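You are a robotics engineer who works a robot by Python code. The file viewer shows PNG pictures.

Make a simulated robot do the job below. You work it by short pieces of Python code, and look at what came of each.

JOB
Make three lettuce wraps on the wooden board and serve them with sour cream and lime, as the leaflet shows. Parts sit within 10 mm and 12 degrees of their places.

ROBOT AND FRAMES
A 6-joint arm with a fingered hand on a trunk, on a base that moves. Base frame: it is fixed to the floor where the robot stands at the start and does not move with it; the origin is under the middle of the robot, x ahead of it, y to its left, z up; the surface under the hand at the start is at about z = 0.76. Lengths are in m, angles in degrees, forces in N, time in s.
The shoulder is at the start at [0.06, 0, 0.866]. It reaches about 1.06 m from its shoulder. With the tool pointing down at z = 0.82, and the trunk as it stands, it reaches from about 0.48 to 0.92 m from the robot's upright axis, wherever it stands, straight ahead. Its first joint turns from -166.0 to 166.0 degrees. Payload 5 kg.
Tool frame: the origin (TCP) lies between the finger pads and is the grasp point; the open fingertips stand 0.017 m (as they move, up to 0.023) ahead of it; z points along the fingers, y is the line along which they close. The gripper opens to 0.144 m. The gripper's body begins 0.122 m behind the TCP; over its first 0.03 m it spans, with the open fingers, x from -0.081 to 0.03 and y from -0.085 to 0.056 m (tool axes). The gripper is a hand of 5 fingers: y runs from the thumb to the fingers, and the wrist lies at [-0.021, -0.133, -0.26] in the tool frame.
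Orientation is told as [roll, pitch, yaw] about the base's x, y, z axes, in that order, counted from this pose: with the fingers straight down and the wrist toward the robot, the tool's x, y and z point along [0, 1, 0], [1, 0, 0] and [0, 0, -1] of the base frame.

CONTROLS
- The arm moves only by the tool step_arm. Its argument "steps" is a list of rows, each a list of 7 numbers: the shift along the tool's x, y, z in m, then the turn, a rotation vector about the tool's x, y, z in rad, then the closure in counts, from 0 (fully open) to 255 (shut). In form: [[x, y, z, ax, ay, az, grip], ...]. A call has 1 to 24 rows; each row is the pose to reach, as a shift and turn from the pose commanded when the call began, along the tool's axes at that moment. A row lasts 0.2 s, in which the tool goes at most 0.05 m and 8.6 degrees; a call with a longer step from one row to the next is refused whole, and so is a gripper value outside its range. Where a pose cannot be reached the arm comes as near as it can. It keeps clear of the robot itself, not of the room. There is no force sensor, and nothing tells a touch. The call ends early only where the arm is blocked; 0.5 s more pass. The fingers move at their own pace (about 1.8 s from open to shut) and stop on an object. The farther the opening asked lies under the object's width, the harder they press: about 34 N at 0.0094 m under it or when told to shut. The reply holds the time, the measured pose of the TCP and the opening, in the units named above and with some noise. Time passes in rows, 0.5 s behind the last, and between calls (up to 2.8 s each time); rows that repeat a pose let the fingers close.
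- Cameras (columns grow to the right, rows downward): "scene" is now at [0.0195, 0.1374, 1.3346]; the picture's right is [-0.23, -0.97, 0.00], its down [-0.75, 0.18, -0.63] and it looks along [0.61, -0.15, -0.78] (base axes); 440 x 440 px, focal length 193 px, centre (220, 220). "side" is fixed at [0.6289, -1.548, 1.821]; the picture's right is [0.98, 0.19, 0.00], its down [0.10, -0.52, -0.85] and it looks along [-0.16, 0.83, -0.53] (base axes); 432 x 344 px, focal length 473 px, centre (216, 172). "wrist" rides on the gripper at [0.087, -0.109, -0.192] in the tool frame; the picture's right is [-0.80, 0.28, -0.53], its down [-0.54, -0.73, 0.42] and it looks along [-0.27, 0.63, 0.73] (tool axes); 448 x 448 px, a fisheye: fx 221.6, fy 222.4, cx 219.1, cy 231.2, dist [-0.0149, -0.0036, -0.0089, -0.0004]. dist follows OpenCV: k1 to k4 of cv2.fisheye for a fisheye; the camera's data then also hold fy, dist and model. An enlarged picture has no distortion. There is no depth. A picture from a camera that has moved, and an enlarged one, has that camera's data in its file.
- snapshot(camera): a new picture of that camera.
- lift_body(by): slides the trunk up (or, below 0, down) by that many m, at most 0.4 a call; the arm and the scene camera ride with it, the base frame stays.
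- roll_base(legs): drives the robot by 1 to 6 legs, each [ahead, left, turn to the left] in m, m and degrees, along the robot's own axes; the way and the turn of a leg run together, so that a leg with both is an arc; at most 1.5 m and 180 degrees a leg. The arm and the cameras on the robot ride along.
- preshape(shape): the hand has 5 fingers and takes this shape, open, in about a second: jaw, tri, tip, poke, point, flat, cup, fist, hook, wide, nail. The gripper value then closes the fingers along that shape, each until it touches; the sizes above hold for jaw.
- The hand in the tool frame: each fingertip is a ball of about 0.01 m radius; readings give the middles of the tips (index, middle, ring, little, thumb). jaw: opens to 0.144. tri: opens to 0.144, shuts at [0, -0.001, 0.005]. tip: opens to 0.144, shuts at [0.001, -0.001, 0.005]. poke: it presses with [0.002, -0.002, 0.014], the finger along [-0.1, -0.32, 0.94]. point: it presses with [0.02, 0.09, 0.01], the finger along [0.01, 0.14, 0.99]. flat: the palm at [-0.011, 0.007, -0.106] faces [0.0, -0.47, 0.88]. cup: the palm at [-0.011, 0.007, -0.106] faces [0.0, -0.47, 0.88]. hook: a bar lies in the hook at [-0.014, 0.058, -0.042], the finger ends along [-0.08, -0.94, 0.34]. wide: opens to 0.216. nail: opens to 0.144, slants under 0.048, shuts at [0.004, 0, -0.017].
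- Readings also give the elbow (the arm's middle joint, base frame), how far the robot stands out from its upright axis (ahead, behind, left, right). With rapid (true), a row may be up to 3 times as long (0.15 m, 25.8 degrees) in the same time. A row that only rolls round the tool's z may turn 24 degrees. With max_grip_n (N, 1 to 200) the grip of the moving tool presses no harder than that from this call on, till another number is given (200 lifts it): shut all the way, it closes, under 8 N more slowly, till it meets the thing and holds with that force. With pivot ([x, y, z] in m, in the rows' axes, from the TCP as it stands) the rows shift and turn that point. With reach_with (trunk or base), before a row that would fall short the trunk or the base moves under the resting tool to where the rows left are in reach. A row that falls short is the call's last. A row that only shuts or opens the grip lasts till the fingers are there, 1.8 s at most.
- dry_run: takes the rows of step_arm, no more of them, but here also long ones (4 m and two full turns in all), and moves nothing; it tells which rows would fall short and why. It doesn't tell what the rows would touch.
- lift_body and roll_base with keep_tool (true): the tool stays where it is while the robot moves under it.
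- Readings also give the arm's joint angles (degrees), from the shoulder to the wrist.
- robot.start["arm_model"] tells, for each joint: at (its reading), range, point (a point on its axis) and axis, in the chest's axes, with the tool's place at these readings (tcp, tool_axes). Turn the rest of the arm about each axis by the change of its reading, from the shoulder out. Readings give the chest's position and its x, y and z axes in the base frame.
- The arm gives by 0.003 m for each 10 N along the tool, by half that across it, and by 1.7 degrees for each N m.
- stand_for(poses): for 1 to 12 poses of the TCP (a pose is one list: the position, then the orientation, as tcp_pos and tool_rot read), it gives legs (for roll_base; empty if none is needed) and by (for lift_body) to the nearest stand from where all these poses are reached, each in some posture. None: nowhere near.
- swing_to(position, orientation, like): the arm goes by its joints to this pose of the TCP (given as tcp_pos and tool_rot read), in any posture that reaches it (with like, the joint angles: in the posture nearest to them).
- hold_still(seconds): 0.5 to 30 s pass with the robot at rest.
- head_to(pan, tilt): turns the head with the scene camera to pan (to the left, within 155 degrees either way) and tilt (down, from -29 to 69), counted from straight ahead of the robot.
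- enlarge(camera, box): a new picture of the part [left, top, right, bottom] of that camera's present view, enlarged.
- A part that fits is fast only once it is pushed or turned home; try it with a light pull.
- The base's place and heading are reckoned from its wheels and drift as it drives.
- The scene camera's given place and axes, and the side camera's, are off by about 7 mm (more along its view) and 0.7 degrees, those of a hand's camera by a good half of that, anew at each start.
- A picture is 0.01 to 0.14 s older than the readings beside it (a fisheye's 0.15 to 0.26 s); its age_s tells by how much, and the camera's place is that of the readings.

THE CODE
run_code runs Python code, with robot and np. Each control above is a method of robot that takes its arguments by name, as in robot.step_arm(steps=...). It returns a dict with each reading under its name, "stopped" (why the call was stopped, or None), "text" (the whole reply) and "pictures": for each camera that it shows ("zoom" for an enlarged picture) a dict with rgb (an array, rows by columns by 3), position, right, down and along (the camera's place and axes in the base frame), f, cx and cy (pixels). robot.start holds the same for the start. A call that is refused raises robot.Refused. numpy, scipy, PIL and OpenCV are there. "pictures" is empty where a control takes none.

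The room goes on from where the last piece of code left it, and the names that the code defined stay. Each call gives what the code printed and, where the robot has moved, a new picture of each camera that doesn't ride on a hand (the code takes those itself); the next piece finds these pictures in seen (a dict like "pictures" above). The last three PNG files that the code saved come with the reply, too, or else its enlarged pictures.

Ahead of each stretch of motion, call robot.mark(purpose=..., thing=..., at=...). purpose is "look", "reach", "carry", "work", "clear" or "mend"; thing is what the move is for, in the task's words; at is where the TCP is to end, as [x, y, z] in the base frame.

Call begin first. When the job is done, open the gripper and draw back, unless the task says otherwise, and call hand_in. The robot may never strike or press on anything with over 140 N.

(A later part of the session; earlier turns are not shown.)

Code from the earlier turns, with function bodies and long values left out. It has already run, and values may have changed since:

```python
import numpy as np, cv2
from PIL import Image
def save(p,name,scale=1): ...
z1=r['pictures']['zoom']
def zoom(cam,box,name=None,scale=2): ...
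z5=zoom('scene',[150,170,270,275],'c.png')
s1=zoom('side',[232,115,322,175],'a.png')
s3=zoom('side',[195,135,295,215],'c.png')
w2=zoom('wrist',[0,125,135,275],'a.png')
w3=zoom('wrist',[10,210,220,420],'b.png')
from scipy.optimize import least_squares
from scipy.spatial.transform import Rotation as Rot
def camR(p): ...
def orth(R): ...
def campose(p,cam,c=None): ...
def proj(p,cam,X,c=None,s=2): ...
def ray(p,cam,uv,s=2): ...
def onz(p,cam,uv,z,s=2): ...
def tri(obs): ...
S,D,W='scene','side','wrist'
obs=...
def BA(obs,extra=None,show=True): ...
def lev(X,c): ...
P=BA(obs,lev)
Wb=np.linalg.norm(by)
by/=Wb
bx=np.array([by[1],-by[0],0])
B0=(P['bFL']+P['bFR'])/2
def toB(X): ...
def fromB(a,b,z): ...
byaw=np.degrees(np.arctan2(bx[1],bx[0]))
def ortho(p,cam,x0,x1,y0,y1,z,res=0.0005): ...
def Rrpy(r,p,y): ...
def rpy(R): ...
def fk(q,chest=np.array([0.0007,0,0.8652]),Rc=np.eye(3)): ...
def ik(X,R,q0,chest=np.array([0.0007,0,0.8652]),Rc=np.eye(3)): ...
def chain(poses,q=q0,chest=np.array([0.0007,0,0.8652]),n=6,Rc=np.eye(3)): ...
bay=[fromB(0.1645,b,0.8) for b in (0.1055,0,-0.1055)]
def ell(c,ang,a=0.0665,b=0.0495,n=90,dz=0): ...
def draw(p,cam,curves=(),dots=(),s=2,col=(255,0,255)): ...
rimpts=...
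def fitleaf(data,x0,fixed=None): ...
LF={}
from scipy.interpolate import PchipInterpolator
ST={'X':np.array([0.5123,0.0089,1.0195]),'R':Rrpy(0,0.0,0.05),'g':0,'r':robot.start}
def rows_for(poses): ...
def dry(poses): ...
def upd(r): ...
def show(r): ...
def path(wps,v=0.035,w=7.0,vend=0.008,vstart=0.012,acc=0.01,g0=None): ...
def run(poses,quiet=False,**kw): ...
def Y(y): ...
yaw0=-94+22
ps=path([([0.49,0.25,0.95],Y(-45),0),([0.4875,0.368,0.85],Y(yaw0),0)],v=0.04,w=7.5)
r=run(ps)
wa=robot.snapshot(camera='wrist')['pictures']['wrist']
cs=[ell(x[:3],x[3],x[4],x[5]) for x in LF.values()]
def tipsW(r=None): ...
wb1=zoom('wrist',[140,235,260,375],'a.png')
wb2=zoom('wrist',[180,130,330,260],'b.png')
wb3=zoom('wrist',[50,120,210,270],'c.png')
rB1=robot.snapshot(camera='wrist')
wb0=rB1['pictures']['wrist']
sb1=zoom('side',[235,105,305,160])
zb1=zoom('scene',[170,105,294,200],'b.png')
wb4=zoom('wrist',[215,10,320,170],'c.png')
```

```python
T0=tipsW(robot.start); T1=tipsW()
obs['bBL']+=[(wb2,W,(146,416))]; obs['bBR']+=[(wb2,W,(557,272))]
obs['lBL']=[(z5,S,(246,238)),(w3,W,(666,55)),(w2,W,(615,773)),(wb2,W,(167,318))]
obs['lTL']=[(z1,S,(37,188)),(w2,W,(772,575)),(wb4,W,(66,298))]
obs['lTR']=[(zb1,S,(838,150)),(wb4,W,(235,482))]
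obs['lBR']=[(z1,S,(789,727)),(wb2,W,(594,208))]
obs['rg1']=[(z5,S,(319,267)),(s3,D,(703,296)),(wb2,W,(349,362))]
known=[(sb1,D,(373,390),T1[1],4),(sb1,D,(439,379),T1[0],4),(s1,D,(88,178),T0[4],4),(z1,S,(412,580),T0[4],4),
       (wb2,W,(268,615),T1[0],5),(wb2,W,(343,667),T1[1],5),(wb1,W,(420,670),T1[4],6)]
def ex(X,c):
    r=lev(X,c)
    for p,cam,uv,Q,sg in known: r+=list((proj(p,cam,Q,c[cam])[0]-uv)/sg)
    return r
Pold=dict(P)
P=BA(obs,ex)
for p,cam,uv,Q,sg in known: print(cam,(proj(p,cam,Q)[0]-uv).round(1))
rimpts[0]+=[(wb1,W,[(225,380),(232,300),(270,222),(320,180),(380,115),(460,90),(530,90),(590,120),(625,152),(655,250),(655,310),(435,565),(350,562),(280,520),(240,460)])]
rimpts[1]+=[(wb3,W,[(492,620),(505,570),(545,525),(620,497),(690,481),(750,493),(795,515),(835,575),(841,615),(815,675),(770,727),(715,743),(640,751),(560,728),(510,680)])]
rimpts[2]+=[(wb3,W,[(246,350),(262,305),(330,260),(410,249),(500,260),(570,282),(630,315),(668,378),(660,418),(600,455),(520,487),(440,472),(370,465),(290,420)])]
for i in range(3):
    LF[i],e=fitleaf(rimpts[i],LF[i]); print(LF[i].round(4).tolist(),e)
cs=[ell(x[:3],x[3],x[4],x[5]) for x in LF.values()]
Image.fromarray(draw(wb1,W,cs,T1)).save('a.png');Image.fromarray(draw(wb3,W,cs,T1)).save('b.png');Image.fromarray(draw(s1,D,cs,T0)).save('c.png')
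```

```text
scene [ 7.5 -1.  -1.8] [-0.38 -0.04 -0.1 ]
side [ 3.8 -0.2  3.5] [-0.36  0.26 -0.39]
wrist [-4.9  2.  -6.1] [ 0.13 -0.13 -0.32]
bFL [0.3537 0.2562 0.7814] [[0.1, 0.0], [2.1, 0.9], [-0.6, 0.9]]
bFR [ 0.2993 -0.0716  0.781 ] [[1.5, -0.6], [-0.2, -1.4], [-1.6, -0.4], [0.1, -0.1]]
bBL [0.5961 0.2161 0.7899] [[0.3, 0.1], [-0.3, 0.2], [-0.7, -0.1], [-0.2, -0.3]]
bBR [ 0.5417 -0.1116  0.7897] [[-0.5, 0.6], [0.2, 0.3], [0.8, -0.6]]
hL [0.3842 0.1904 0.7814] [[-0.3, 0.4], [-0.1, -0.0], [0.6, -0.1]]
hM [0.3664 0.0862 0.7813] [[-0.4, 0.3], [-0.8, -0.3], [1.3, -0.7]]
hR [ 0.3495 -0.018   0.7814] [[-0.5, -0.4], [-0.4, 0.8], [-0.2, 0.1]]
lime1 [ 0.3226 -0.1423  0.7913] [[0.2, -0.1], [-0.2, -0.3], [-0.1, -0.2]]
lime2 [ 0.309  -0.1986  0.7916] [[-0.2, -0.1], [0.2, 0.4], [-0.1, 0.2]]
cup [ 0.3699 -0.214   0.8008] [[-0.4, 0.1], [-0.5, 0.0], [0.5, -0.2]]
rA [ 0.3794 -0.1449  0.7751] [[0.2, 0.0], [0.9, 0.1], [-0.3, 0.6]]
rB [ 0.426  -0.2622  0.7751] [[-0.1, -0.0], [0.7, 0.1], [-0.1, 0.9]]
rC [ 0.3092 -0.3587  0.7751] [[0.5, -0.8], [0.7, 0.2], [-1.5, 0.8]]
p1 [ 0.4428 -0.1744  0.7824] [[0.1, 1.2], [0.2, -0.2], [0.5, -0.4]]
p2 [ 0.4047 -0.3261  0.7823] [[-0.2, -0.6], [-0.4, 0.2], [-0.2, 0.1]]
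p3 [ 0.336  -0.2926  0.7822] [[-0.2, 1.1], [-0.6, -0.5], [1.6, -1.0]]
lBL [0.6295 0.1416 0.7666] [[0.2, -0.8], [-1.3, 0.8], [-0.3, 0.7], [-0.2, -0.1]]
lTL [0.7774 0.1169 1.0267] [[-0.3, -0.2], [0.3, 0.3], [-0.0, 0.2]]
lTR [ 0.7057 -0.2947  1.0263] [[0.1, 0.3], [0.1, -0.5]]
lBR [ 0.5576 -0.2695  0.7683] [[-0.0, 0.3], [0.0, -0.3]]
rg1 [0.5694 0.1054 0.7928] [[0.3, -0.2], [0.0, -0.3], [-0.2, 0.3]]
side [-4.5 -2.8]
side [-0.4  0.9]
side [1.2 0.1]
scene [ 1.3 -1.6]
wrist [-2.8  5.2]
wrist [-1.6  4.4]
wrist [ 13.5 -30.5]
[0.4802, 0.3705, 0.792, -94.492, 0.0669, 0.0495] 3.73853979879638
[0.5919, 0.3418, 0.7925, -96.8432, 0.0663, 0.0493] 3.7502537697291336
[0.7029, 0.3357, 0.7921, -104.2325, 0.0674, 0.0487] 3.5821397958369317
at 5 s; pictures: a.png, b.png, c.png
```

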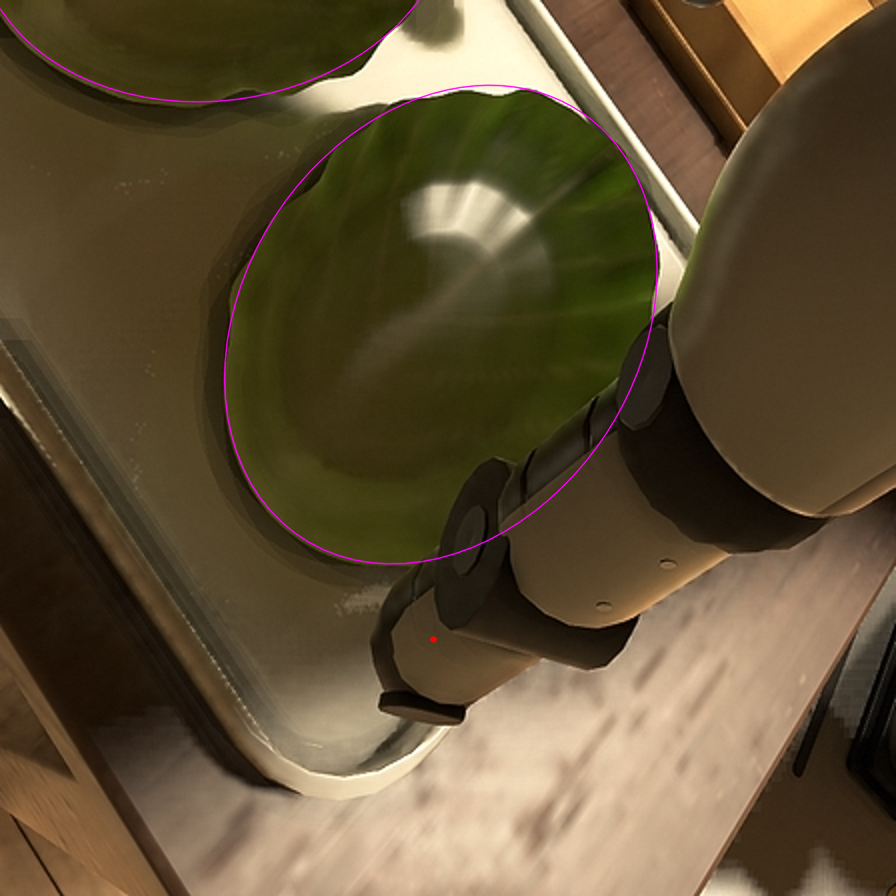

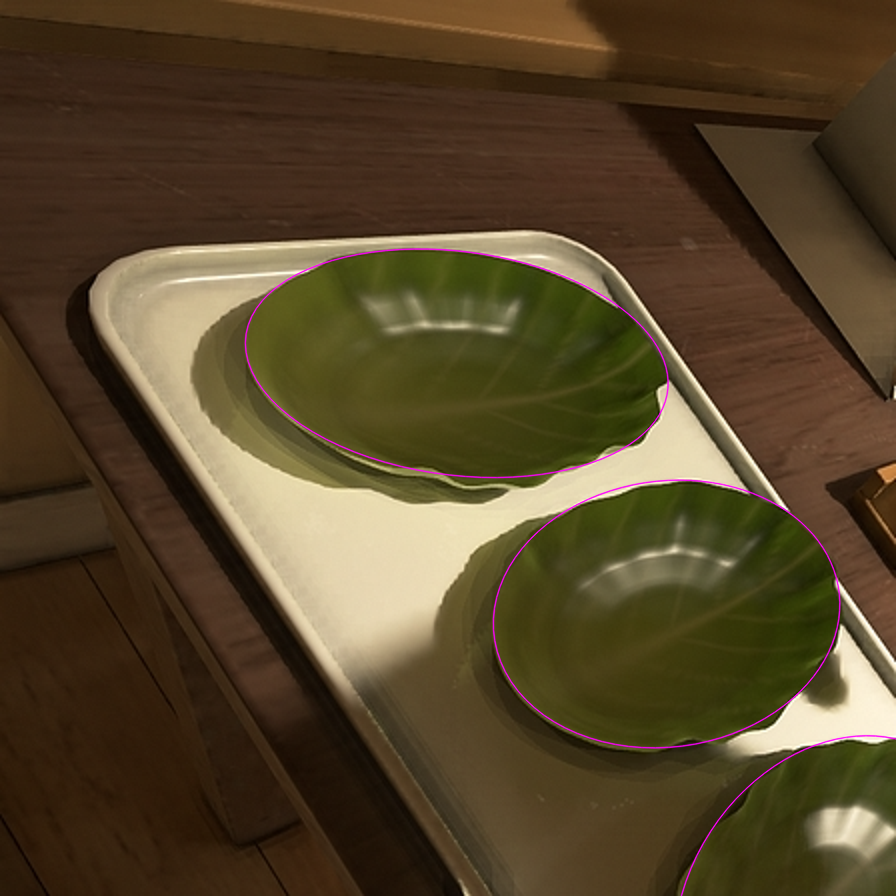

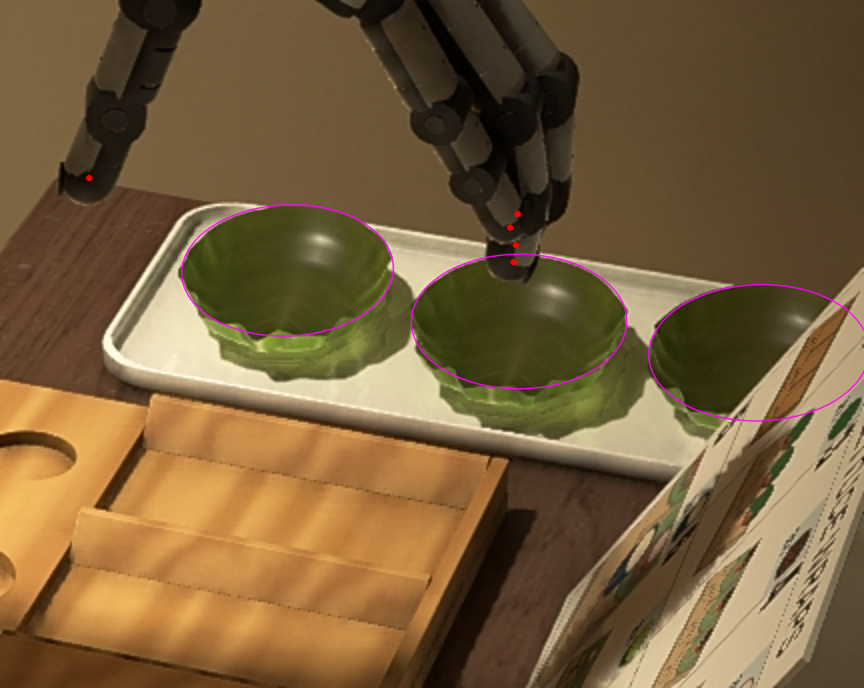

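```python
def setboard():
    global by,bx,B0,Wb,byaw,bay
    by=(P['bFL']-P['bFR'])+(P['bBL']-P['bBR']); by[2]=0; Wb=np.linalg.norm(by)/2; by/=np.linalg.norm(by); bx=np.array([by[1],-by[0],0])
    B0=(P['bFL']+P['bFR'])/2; byaw=np.degrees(np.arctan2(bx[1],bx[0]))
    bay=[fromB(0.1640,b,0.8) for b in (0.105,0,-0.105)]
    print(byaw,Wb,np.round(bay,4).tolist())
setboard()
def sync():
    r=ST['r']; ST['X']=np.array(r['tcp_pos'])
def grip(g,n=None):
    kw={} if n is None else {'max_grip_n':n}
    return run([(ST['X'],ST['R'],g)],**kw)
sync()
G0=np.array([LF[0][0],LF[0][1],0.7925])
robot.mark(purpose='reach',thing='nearest lettuce leaf',at=G0.tolist())
r=run(path([([G0[0],G0[1],0.82],Y(yaw0),0),(G0,Y(yaw0),0)],v=0.025,vend=0.005))
wc0=zoom('wrist',[120,200,280,390]); 
r=grip(255,5); print(r['text'])
wc1=zoom('wrist',[120,200,280,390])
Image.fromarray(draw(wc0,W,cs)).save('a.png');Image.fromarray(draw(wc1,W,cs,tipsW())).save('b.png')
sc1=zoom('side',[235,110,305,165]);Image.fromarray(draw(sc1,D,cs,tipsW())).save('c.png')
```

```text
-9.416395403291208 0.332255707604335 [[0.5054, 0.1691, 0.8], [0.4883, 0.0655, 0.8], [0.4711, -0.0381, 0.8]]
t 6.4 tcp [0.4819, 0.3696, 0.7933] rot [0.0, -0.1, -72.1] open 0.1432 stopped None
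  cmd [0.4802 0.3705 0.7925] [  0.   0. -72.] q [-53.6, 29.3, 0.0, 80.3, -67.3, 114.6, 92.0] chest [0.0009, 0.002, 0.8662]
  tips [[0.0127, 0.0807, 0.0051], [-0.0129, 0.0824, 0.0057], [-0.0367, -0.01, -0.0789], [-0.0511, -0.0117, -0.0878], [-0.0003, -0.0828, 0.0027]]
t 7.7 tcp [0.4821, 0.3696, 0.7933] rot [0.0, -0.1, -72.0] open 0.1228 stopped None
  cmd [0.4802 0.3705 0.7925] [  0.   0. -72.] q [-53.6, 29.3, 0.0, 80.2, -67.3, 114.6, 92.0] chest [0.0009, 0.002, 0.8662]
  tips [[0.0115, 0.0732, 0.0071], [-0.0125, 0.0711, 0.0049], [-0.0362, -0.0104, -0.0797], [-0.0519, -0.0111, -0.0895], [0.0, -0.0694, 0.0037]]
time_s: 7.7
tcp_pos: [0.4821, 0.3696, 0.7933]
tool_rot: [0.0, -0.1, -72.0]
opening: 0.1228
shape: tri
fingertips: [[0.0115, 0.0732, 0.0071], [-0.0125, 0.0711, 0.0049], [-0.0362, -0.0104, -0.0797], [-0.0519, -0.0111, -0.0895], [0.0, -0.0694, 0.0037]]
joint angles: [-53.6, 29.3, 0.0, 80.2, -67.3, 114.6, 92.0]
elbow: [0.1838, 0.1687, 1.1545]
joints allow a turn about the tool's z of: [110.0, -100.0]
trunk travel left (down, up): [-0.275, 0.315]
robot x, y, heading: [-0.0036, 0.0028, 0.1]
stands out: [0.545, 0.319, 0.555, 0.319]
chest position: [0.0009, 0.002, 0.8662]
chest axes: [[1.0, 0.0, -0.0007], [0.0, 1.0, -0.0017], [0.0007, 0.0017, 1.0]]
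head pan, tilt: [-13.5, 50.9]
at 8 s; pictures: scene, side, a.png, b.png, c.png
```

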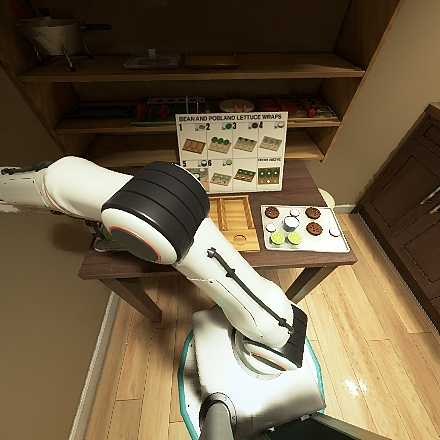

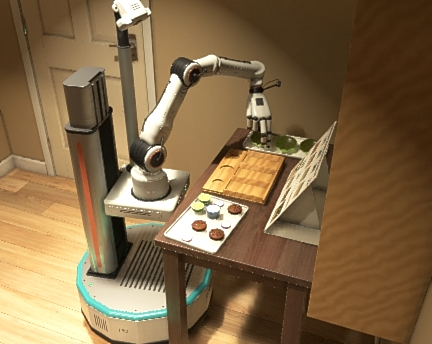

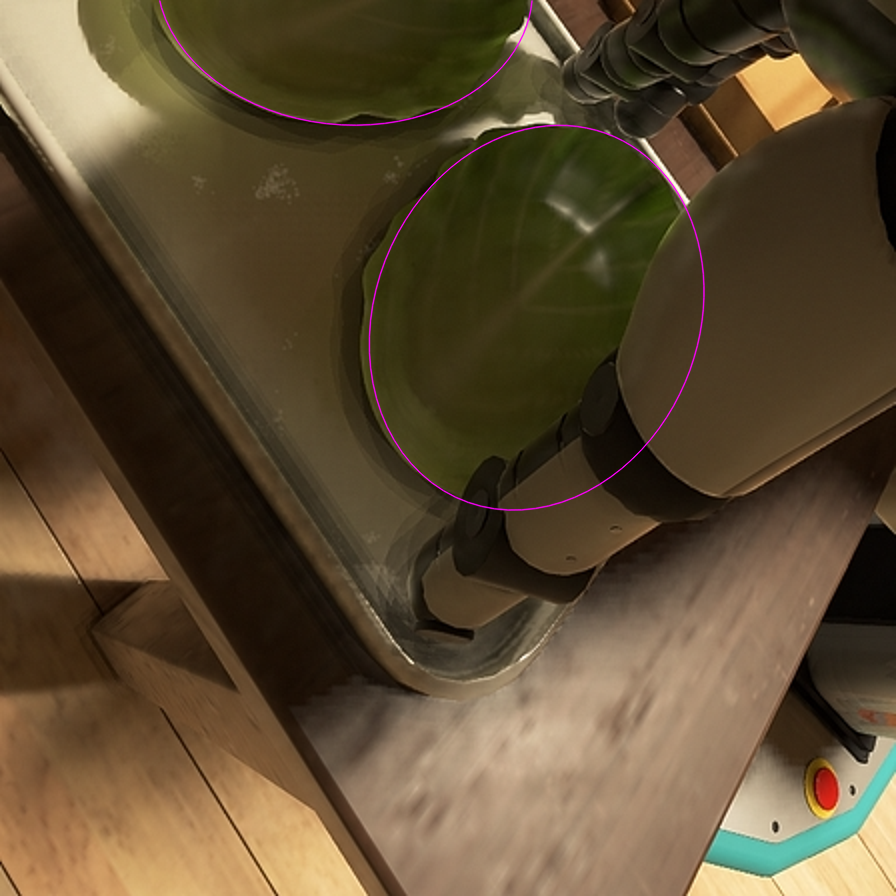

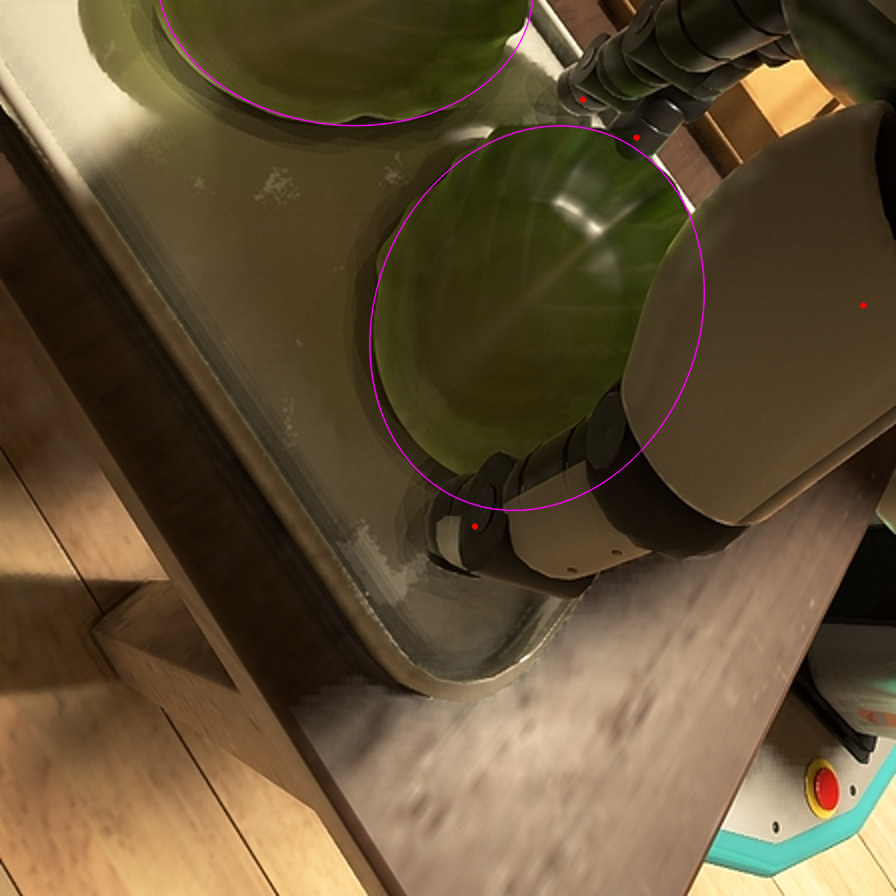

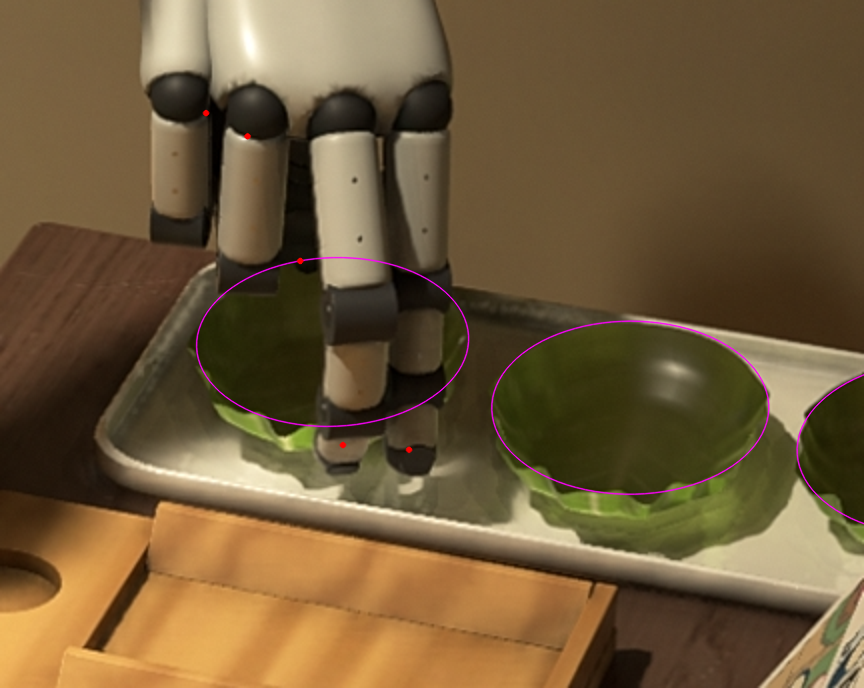

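```python
ST['X']=ST['X']+np.array([0.0016,-0.001,0.0005])
robot.mark(purpose='carry',thing='first lettuce leaf',at=[0.471,-0.038,0.80])
r=run(path([(ST['X']+[0,0,0.05],Y(yaw0),255)],v=0.02,vstart=0.005,acc=0.006))
wd=zoom('wrist',[120,200,280,390])
def held(X,R,u=(0,0,0),delta=22,**k):
    yaw=rpy(R)[2]; return ell(np.array(X)+R@np.array(u),yaw-delta,**k)
Xm,Rm=np.array(r['tcp_pos']),Rrpy(*r['tool_rot'])
c=[held(Xm,Rm,(0,0.002,0.001))]
Image.fromarray(draw(wd,W,c,tipsW())).save('b.png')
sd=zoom('side',[235,105,305,160]);Image.fromarray(draw(sd,D,c,tipsW())).save('c.png')
```

```text
t 9.2 tcp [0.4816, 0.3693, 0.8442] rot [0.0, 0.0, -72.1] open 0.1226 stopped None
  cmd [0.4818 0.3695 0.843 ] [  0.   0. -72.] q [-53.6, 27.6, 0.0, 75.7, -72.2, 122.8, 84.3] chest [0.0009, 0.002, 0.8662]
  tips [[0.012, 0.0696, 0.0087], [-0.0138, 0.0699, 0.0055], [-0.0365, -0.0071, -0.0914], [-0.0523, -0.0077, -0.0984], [-0.0001, -0.0669, 0.0052]]
at 9 s; pictures: scene, side, b.png, c.png
```

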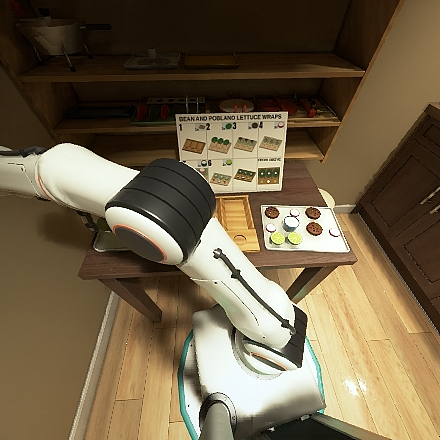

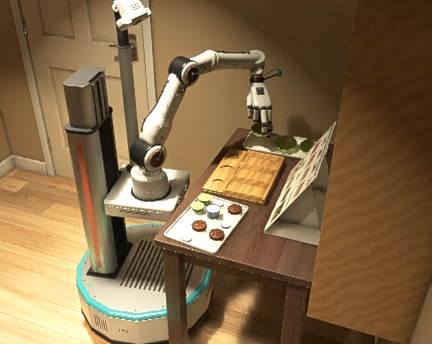

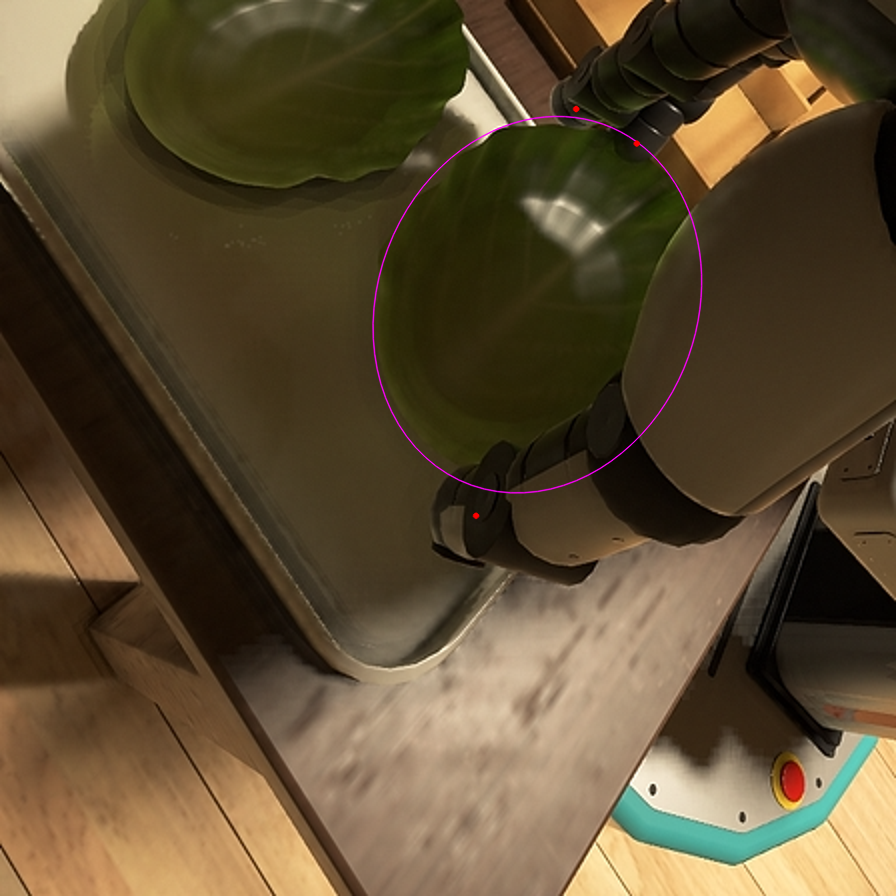

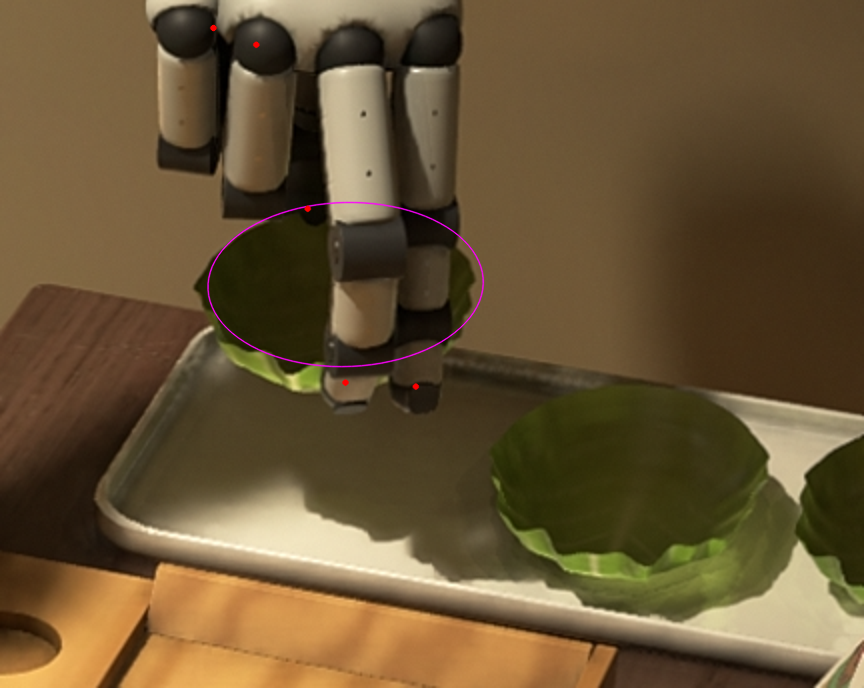

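```python
def ell6(x,n=720,a=0.0667,b=0.0495):
    t=np.linspace(0,2*np.pi,n); L=np.c_[a*np.cos(t),b*np.sin(t),0*t]
    return x[:3]+L@Rot.from_euler('xyz',[x[4],x[5],x[3]],degrees=True).as_matrix().T
def fit6(data,x0,tilt=3,zs=0.01):
    x0=np.array(x0,float)
    def f(x):
        r=[]
        for p,cam,L in data:
            C=proj(p,cam,ell6(x))
            for uv in L:
                d=np.linalg.norm(C-uv,axis=1);i=min(max(d.argmin(),1),718);t=C[i+1]-C[i-1];t/=np.linalg.norm(t)
                r.append(np.cross(t,C[i]-uv)/3)
        return np.r_[r,x[4]/tilt,x[5]/tilt,(x[2]-x0[2])/zs]
    s=least_squares(f,x0,loss='soft_l1',x_scale=[.001,.001,.001,1,1,1]);return s.x
x=fit6([(wd,W,[(378,290),(385,240),(415,205),(440,165),(490,133),(520,126),(590,125),(670,180),(690,207),(380,350),(400,415),(440,465)]),
        (sd,D,[(195,287),(215,255),(476,270),(465,250),(470,305),(455,335),(205,312),(222,345),(265,360),(290,215)])],[*Xm,-94,0,0])
print(x.round(4),'in tool',(Rm.T@(x[:3]-Xm)).round(4))
Image.fromarray(draw(wd,W,[ell6(x)])).save('a.png')
Image.fromarray(draw(sd,D,[ell6(x)])).save('b.png')
```

```text
[  0.4807   0.3656   0.8416 -97.2817  -0.4129   0.4177] in tool [-0.002   0.0032  0.0026]
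at 9 s; pictures: a.png, b.png
```

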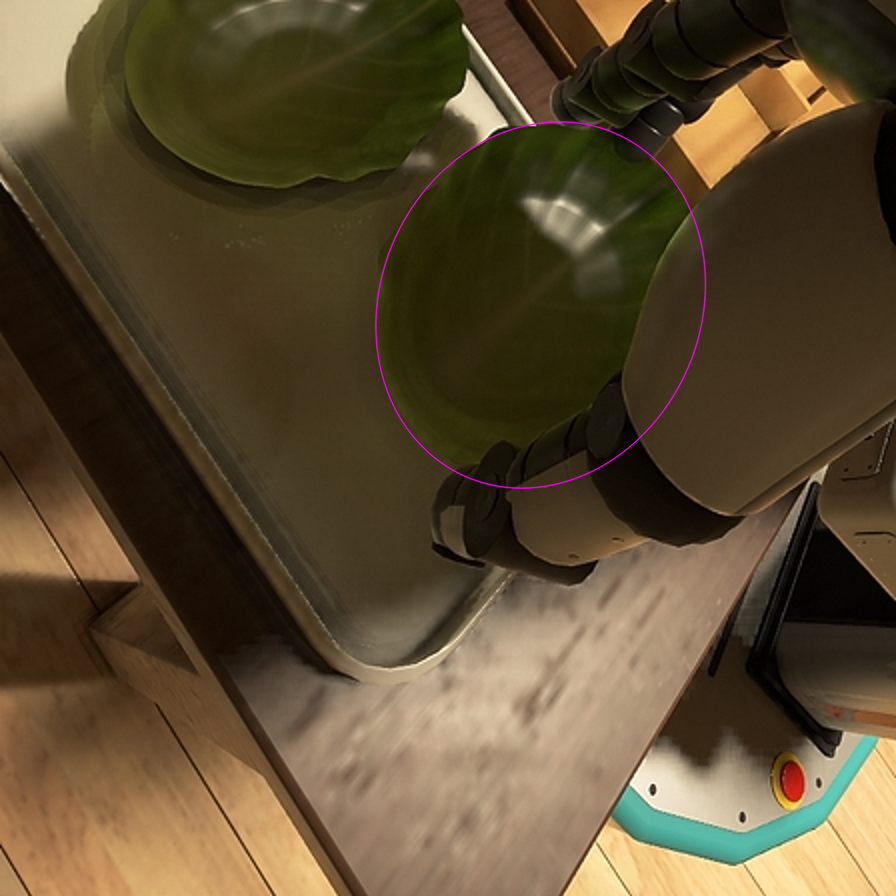

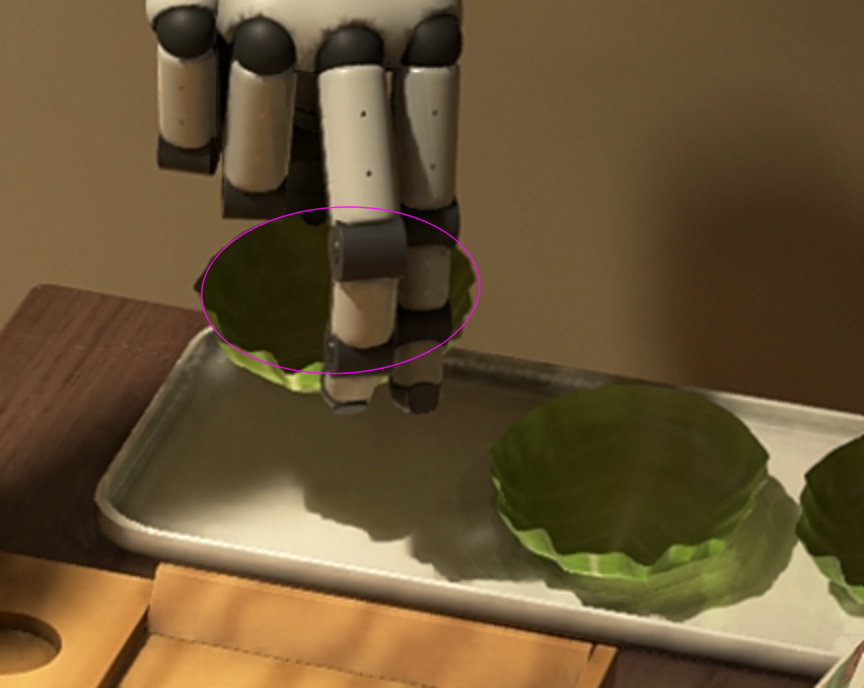

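```python
def place_pose(target,off,yaw,z):
    R=Y(yaw); X=np.array(target,float)-R@np.array([off[0],off[1],0]); X[2]=z; return X,R
Xp,Rp=place_pose(bay[2],(-0.0025,0.0032),byaw+24,0.805)
robot.mark(purpose='carry',thing='first lettuce leaf',at=Xp.tolist())
ps=path([([0.475,0.17,0.865],Y(-28),255),(Xp+[0,0,0.025],Rp,255)],v=0.035,w=6.5); print(len(ps))
r=run(ps)
we=robot.snapshot(camera='wrist')['pictures']['wrist']
def boardlines():
    L=[]
    L.append(np.array([fromB(0,Wb/2,0.7812),fromB(0,-Wb/2,0.7812),fromB(0.082,-Wb/2,0.7812),fromB(0.082,Wb/2,0.7812),fromB(0,Wb/2,0.7812)]))
    L.append(np.array([fromB(0.246,Wb/2,0.7898),fromB(0.246,-Wb/2,0.7898)]))
    for b in (-0.053,0.053): L.append(np.array([fromB(0.083,b,0.7927),fromB(0.238,b,0.7927)]))
    for k,rr in (('hL',.0235),('hM',.03),('hR',.0235)): L.append(ell(P[k],0,rr,rr))
    out=[]
    for l in L: out.append(np.vstack([np.linspace(l[i],l[i+1],8) for i in range(len(l)-1)]))
    return out
Xm,Rm=np.array(r['tcp_pos']),Rrpy(*r['tool_rot'])
c=[held(Xm,Rm,(-0.0025,0.0032,0.0026),24)]
we1=zoom('wrist',[90,170,300,400]);Image.fromarray(draw(we1,W,c+boardlines(),tipsW())).save('a.png')
se=zoom('side',[195,135,295,215]);Image.fromarray(draw(se,D,c+boardlines(),tipsW())).save('b.png')
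ze=zoom('scene',[150,170,270,275]);Image.fromarray(draw(ze,S,c+boardlines(),tipsW())).save('c.png')
```

```text
17
!! time_s: 12.7
tcp_pos: [0.4709, 0.0742, 0.8572]
tool_rot: [-0.2, 0.1, -8.1]
opening: 0.1226
shape: tri
fingertips: [[0.012, 0.0696, 0.0087], [-0.0127, 0.0689, 0.0049], [-0.0365, -0.0071, -0.0914], [-0.0523, -0.0077, -0.0984], [-0.0001, -0.0669, 0.0052]]
joint angles: [-14.7, -25.6, 0.0, 132.9, -33.6, 46.5, 23.1]
elbow: [-0.0542, -0.0318, 1.2005]
out of reach, approached as far as the arm can: row 12 (row 12: the arm would meet the robot's body; short by 0.019 m and 4.0 degrees)
joints allow a turn about the tool's z of: [210.0, 0.0]
trunk travel left (down, up): [-0.275, 0.315]
robot x, y, heading: [-0.0036, 0.0028, 0.1]
stands out: [0.575, 0.319, 0.319, 0.319]
chest position: [0.0001, -0.0005, 0.8663]
chest axes: [[1.0, 0.0, -0.0002], [0.0, 1.0, -0.0005], [0.0002, 0.0005, 1.0]]
head pan, tilt: [-13.5, 50.9]
at 13 s; pictures: scene, side, a.png, b.png, c.png
```

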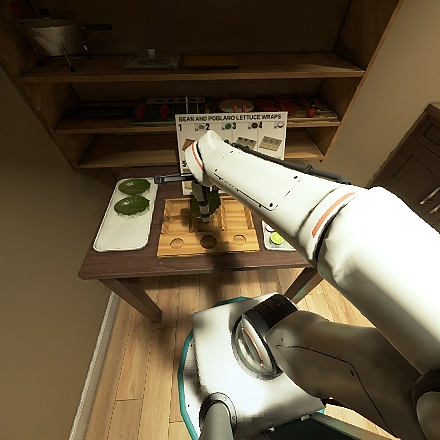

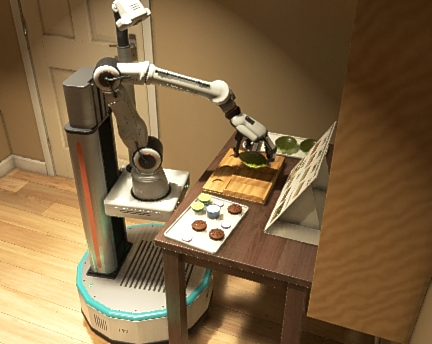

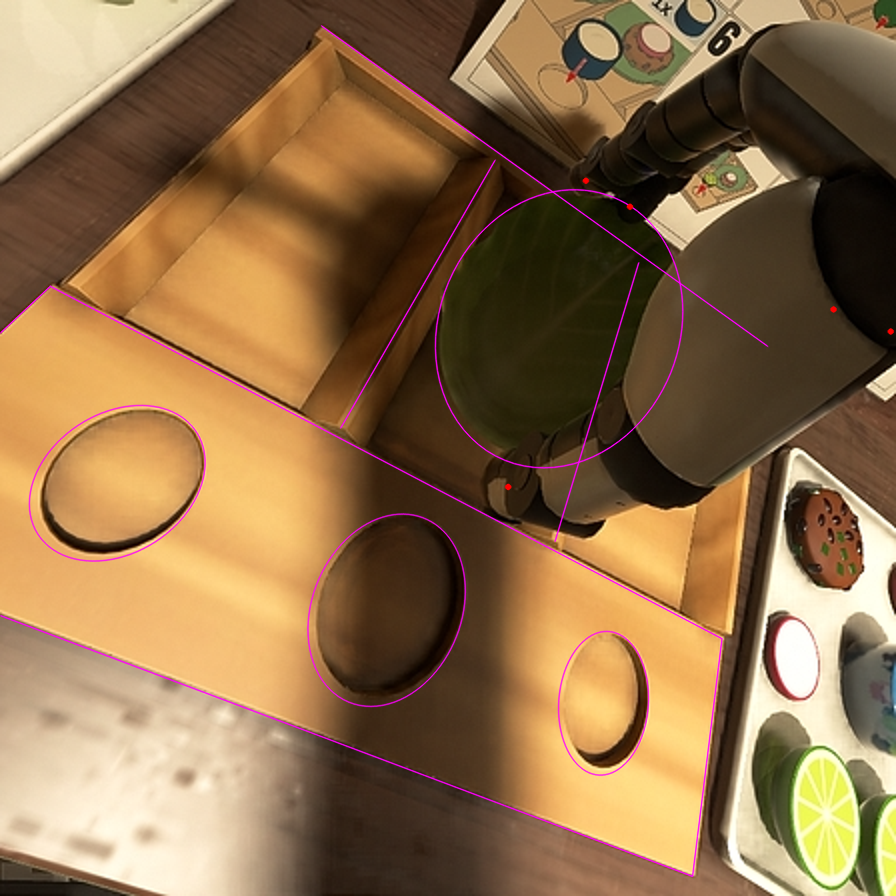

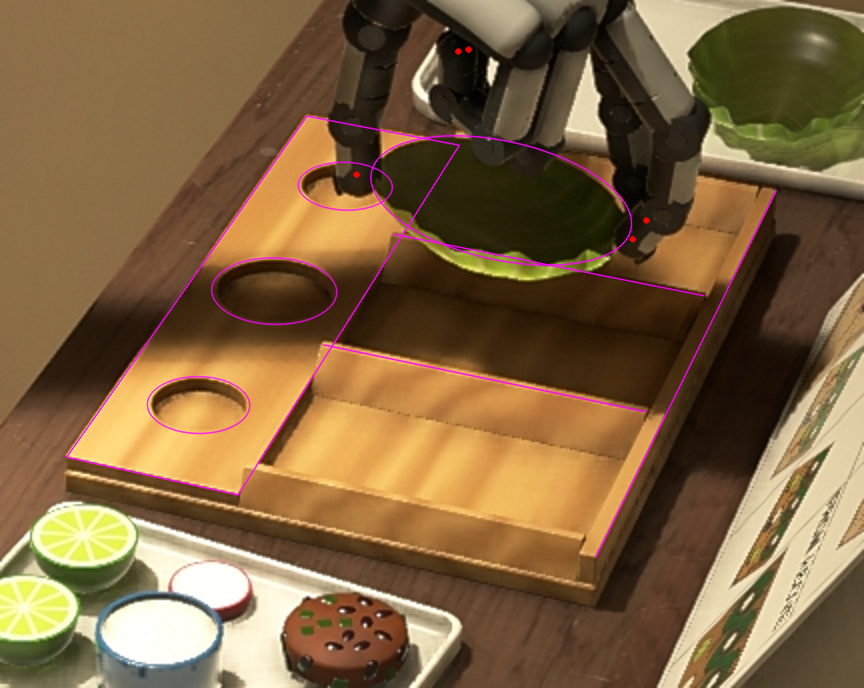

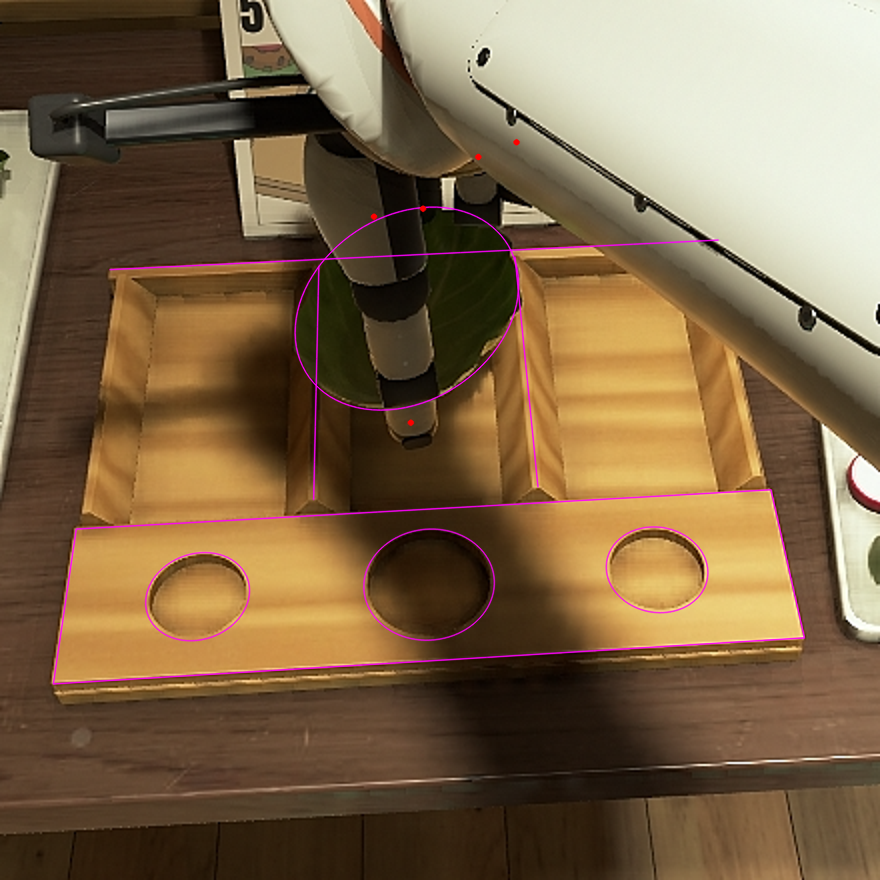

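```python
def fullsync():
    r=ST['r']; ST['X']=np.array(r['tcp_pos']); ST['R']=Rrpy(*r['tool_rot'])
fullsync()
def dry(poses,full=False):
    out=[]
    if len(poses)>24:
        idx=np.unique(np.round(np.linspace(0,len(poses)-1,24)).astype(int)); poses=[poses[i] for i in idx]
    r=robot.dry_run(steps=rows_for(poses)); t=r['text'].split('\n')[0]; print('dry:',t); return t.startswith('every row')
dry(path([(Xp+[0,0,0.025],Rp,255),(Xp,Rp,255)]))
dry(path([([0.48,0.02,0.835],Y(10),255),(Xp+[0,0,0.02],Rp,255),(Xp,Rp,255)]))
qn=np.array(ST['r']['joint angles'])
for dz in (0,0.04,0.08):
    print(dz)
    chain([('mid',[0.475,0.02,0.84],[0,0,5]),('R up',Xp+[0,0,0.025],[0,0,byaw+24]),('R',Xp,[0,0,byaw+24]),('R up2',Xp+[0,0,0.05],[0,0,byaw+24]),('M up',bay[1]+[0,0,0.05],[0,0,byaw+24]),('L up',bay[0]+[0,0,0.05],[0,0,byaw+24])],q=qn,chest=np.array([0,0,0.866+dz]))
print('platform corner', tri([(seen['scene'],S,(2*193,2*314)),(seen['side'],D,(2*190,2*172))]), tri([(seen['scene'],S,(2*279,2*294)),(seen['side'],D,(2*166,2*213))]))
```

```text
dry: would fall short: row 1, 2, 3, 4, 5, 6, 7, 8 (row 1: the arm would meet the robot's body; short by 0.006 m and 1.0 degrees; another posture of the arm reaches the last pose; with reach_with the robot looks for a place from which the rows are in reach)
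dry: every row is in reach
0
mid [  3. -25. 135.  -2.  39. -23.] err 0.0 worst 0.0 min|q5| 39 elbow [-0.05  0.    1.2 ] wr [ 0.34 -0.01  1.1 ]
R up [ 18. -22. 134.  18.  46. -63.] err 0.0 worst 0.0 min|q5| 39 elbow [-0.03  0.03  1.21] wr [ 0.34 -0.09  1.09]
R [ 18. -21. 137.  22.  42. -65.] err 0.0 worst 0.0 min|q5| 42 elbow [-0.02  0.03  1.21] wr [ 0.34 -0.09  1.07]
R up2 [ 18. -23. 132.  15.  50. -61.] err 0.0 worst 0.0 min|q5| 43 elbow [-0.04  0.03  1.21] wr [ 0.34 -0.09  1.12]
M up [ -2. -22. 131.   2.  41. -31.] err 0.0 worst 0.0 min|q5| 41 elbow [-0.04 -0.    1.21] wr [0.36 0.01 1.11]
L up [-20. -15. 126. -15.  38.  -1.] err 0.0 worst 0.0 min|q5| 38 elbow [ 0.01 -0.02  1.22] wr [0.38 0.11 1.11]
0.04
mid [  3. -23. 139.   2.  31. -23.] err 0.0 worst 0.0 min|q5| 31 elbow [-0.04  0.    1.25] wr [ 0.34 -0.01  1.1 ]
R up [ 18. -19. 138.  25.  39. -67.] err 0.0 worst 0.0 min|q5| 32 elbow [-0.02  0.02  1.25] wr [ 0.34 -0.09  1.09]
R [ 18. -17. 140.  30.  35. -71.] err 0.0 worst 0.0 min|q5| 35 elbow [-0.    0.02  1.26] wr [ 0.34 -0.09  1.07]
R up2 [ 18. -21. 136.  21.  43. -64.] err 0.0 worst 0.0 min|q5| 37 elbow [-0.03  0.03  1.25] wr [ 0.34 -0.09  1.12]
M up [ -2. -20. 135.   7.  33. -32.] err 0.0 worst 0.0 min|q5| 33 elbow [-0.02 -0.    1.25] wr [0.36 0.01 1.11]
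L up [-20. -13. 130. -15.  31.   2.] err 0.0 worst 0.0 min|q5| 31 elbow [ 0.02 -0.01  1.26] wr [0.38 0.11 1.11]
0.08
mid [  3. -19. 143.   7.  24. -24.] err 0.0 worst 0.0 min|q5| 24 elbow [-0.02  0.    1.29] wr [ 0.34 -0.01  1.1 ]
R up [ 18. -16. 141.  34.  33. -74.] err 0.0 worst 0.0 min|q5| 24 elbow [0.   0.02 1.3 ] wr [ 0.34 -0.09  1.09]
R [ 18. -13. 143.  41.  29. -80.] err 0.0 worst 0.0 min|q5| 29 elbow [0.02 0.01 1.3 ] wr [ 0.34 -0.09  1.07]
R up2 [ 18. -18. 139.  28.  37. -69.] err 0.0 worst 0.0 min|q5| 30 elbow [-0.01  0.02  1.29] wr [ 0.34 -0.09  1.12]
M up [ -2. -16. 139.  13.  26. -35.] err 0.0 worst 0.0 min|q5| 26 elbow [-0.  -0.   1.3] wr [0.36 0.01 1.11]
L up [-20. -10. 133. -15.  23.   7.] err 0.0 worst 0.0 min|q5| 23 elbow [ 0.04 -0.01  1.3 ] wr [0.38 0.11 1.11]
platform corner [0.183453   0.17827346 0.68315846] [ 0.16901164 -0.11530146  0.67500385]
at 13 s; pictures: scene, side
```

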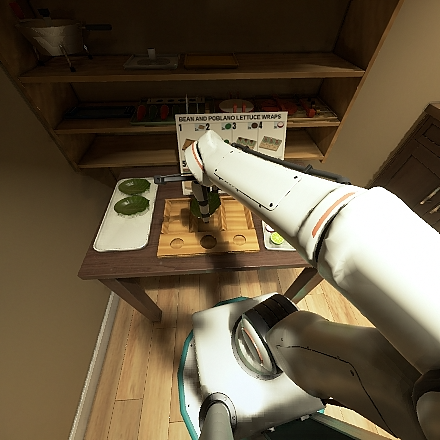

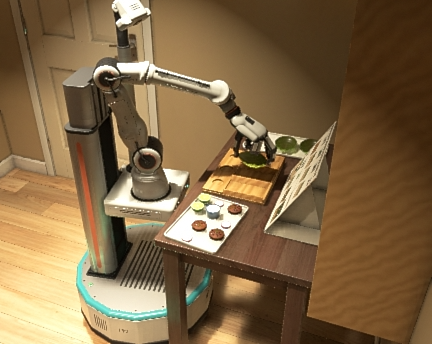

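```python
robot.mark(purpose='carry',thing='first lettuce leaf',at=Xp.tolist())
ps=path([([0.48,0.02,0.838],Y(10),255),(Xp+[0,0,0.02],Rp,255),(Xp,Rp,255)],v=0.03,vend=0.005)
if dry(ps):
    r=run(ps)
    Xm,Rm=np.array(r['tcp_pos']),Rrpy(*r['tool_rot'])
    tgt=[ell([*b[:2],0.800],byaw) for b in bay]
    we1=zoom('wrist',[110,190,290,400]);Image.fromarray(draw(we1,W,tgt+boardlines(),tipsW())).save('a.png')
    se=zoom('side',[225,155,285,205]);Image.fromarray(draw(se,D,tgt+boardlines(),tipsW())).save('b.png')
    ze=zoom('scene',[195,180,265,250]);Image.fromarray(draw(ze,S,tgt+boardlines(),tipsW())).save('c.png')
```

```text
dry: every row is in reach
t 14.9 tcp [0.467, -0.0351, 0.8054] rot [0.1, -0.3, 14.3] open 0.1237 stopped None
  cmd [ 0.4674 -0.0365  0.805 ] [ 0.   0.  14.6] q [17.7, -20.8, 0.0, 137.0, 22.8, 41.5, -65.3] chest [-0.0, -0.0008, 0.8663]
  tips [[0.012, 0.0696, 0.0087], [-0.0126, 0.0694, 0.0058], [-0.0365, -0.0071, -0.0914], [-0.0523, -0.0077, -0.0984], [0.0008, -0.0679, 0.0049]]
at 15 s; pictures: scene, side, a.png, b.png, c.png
```

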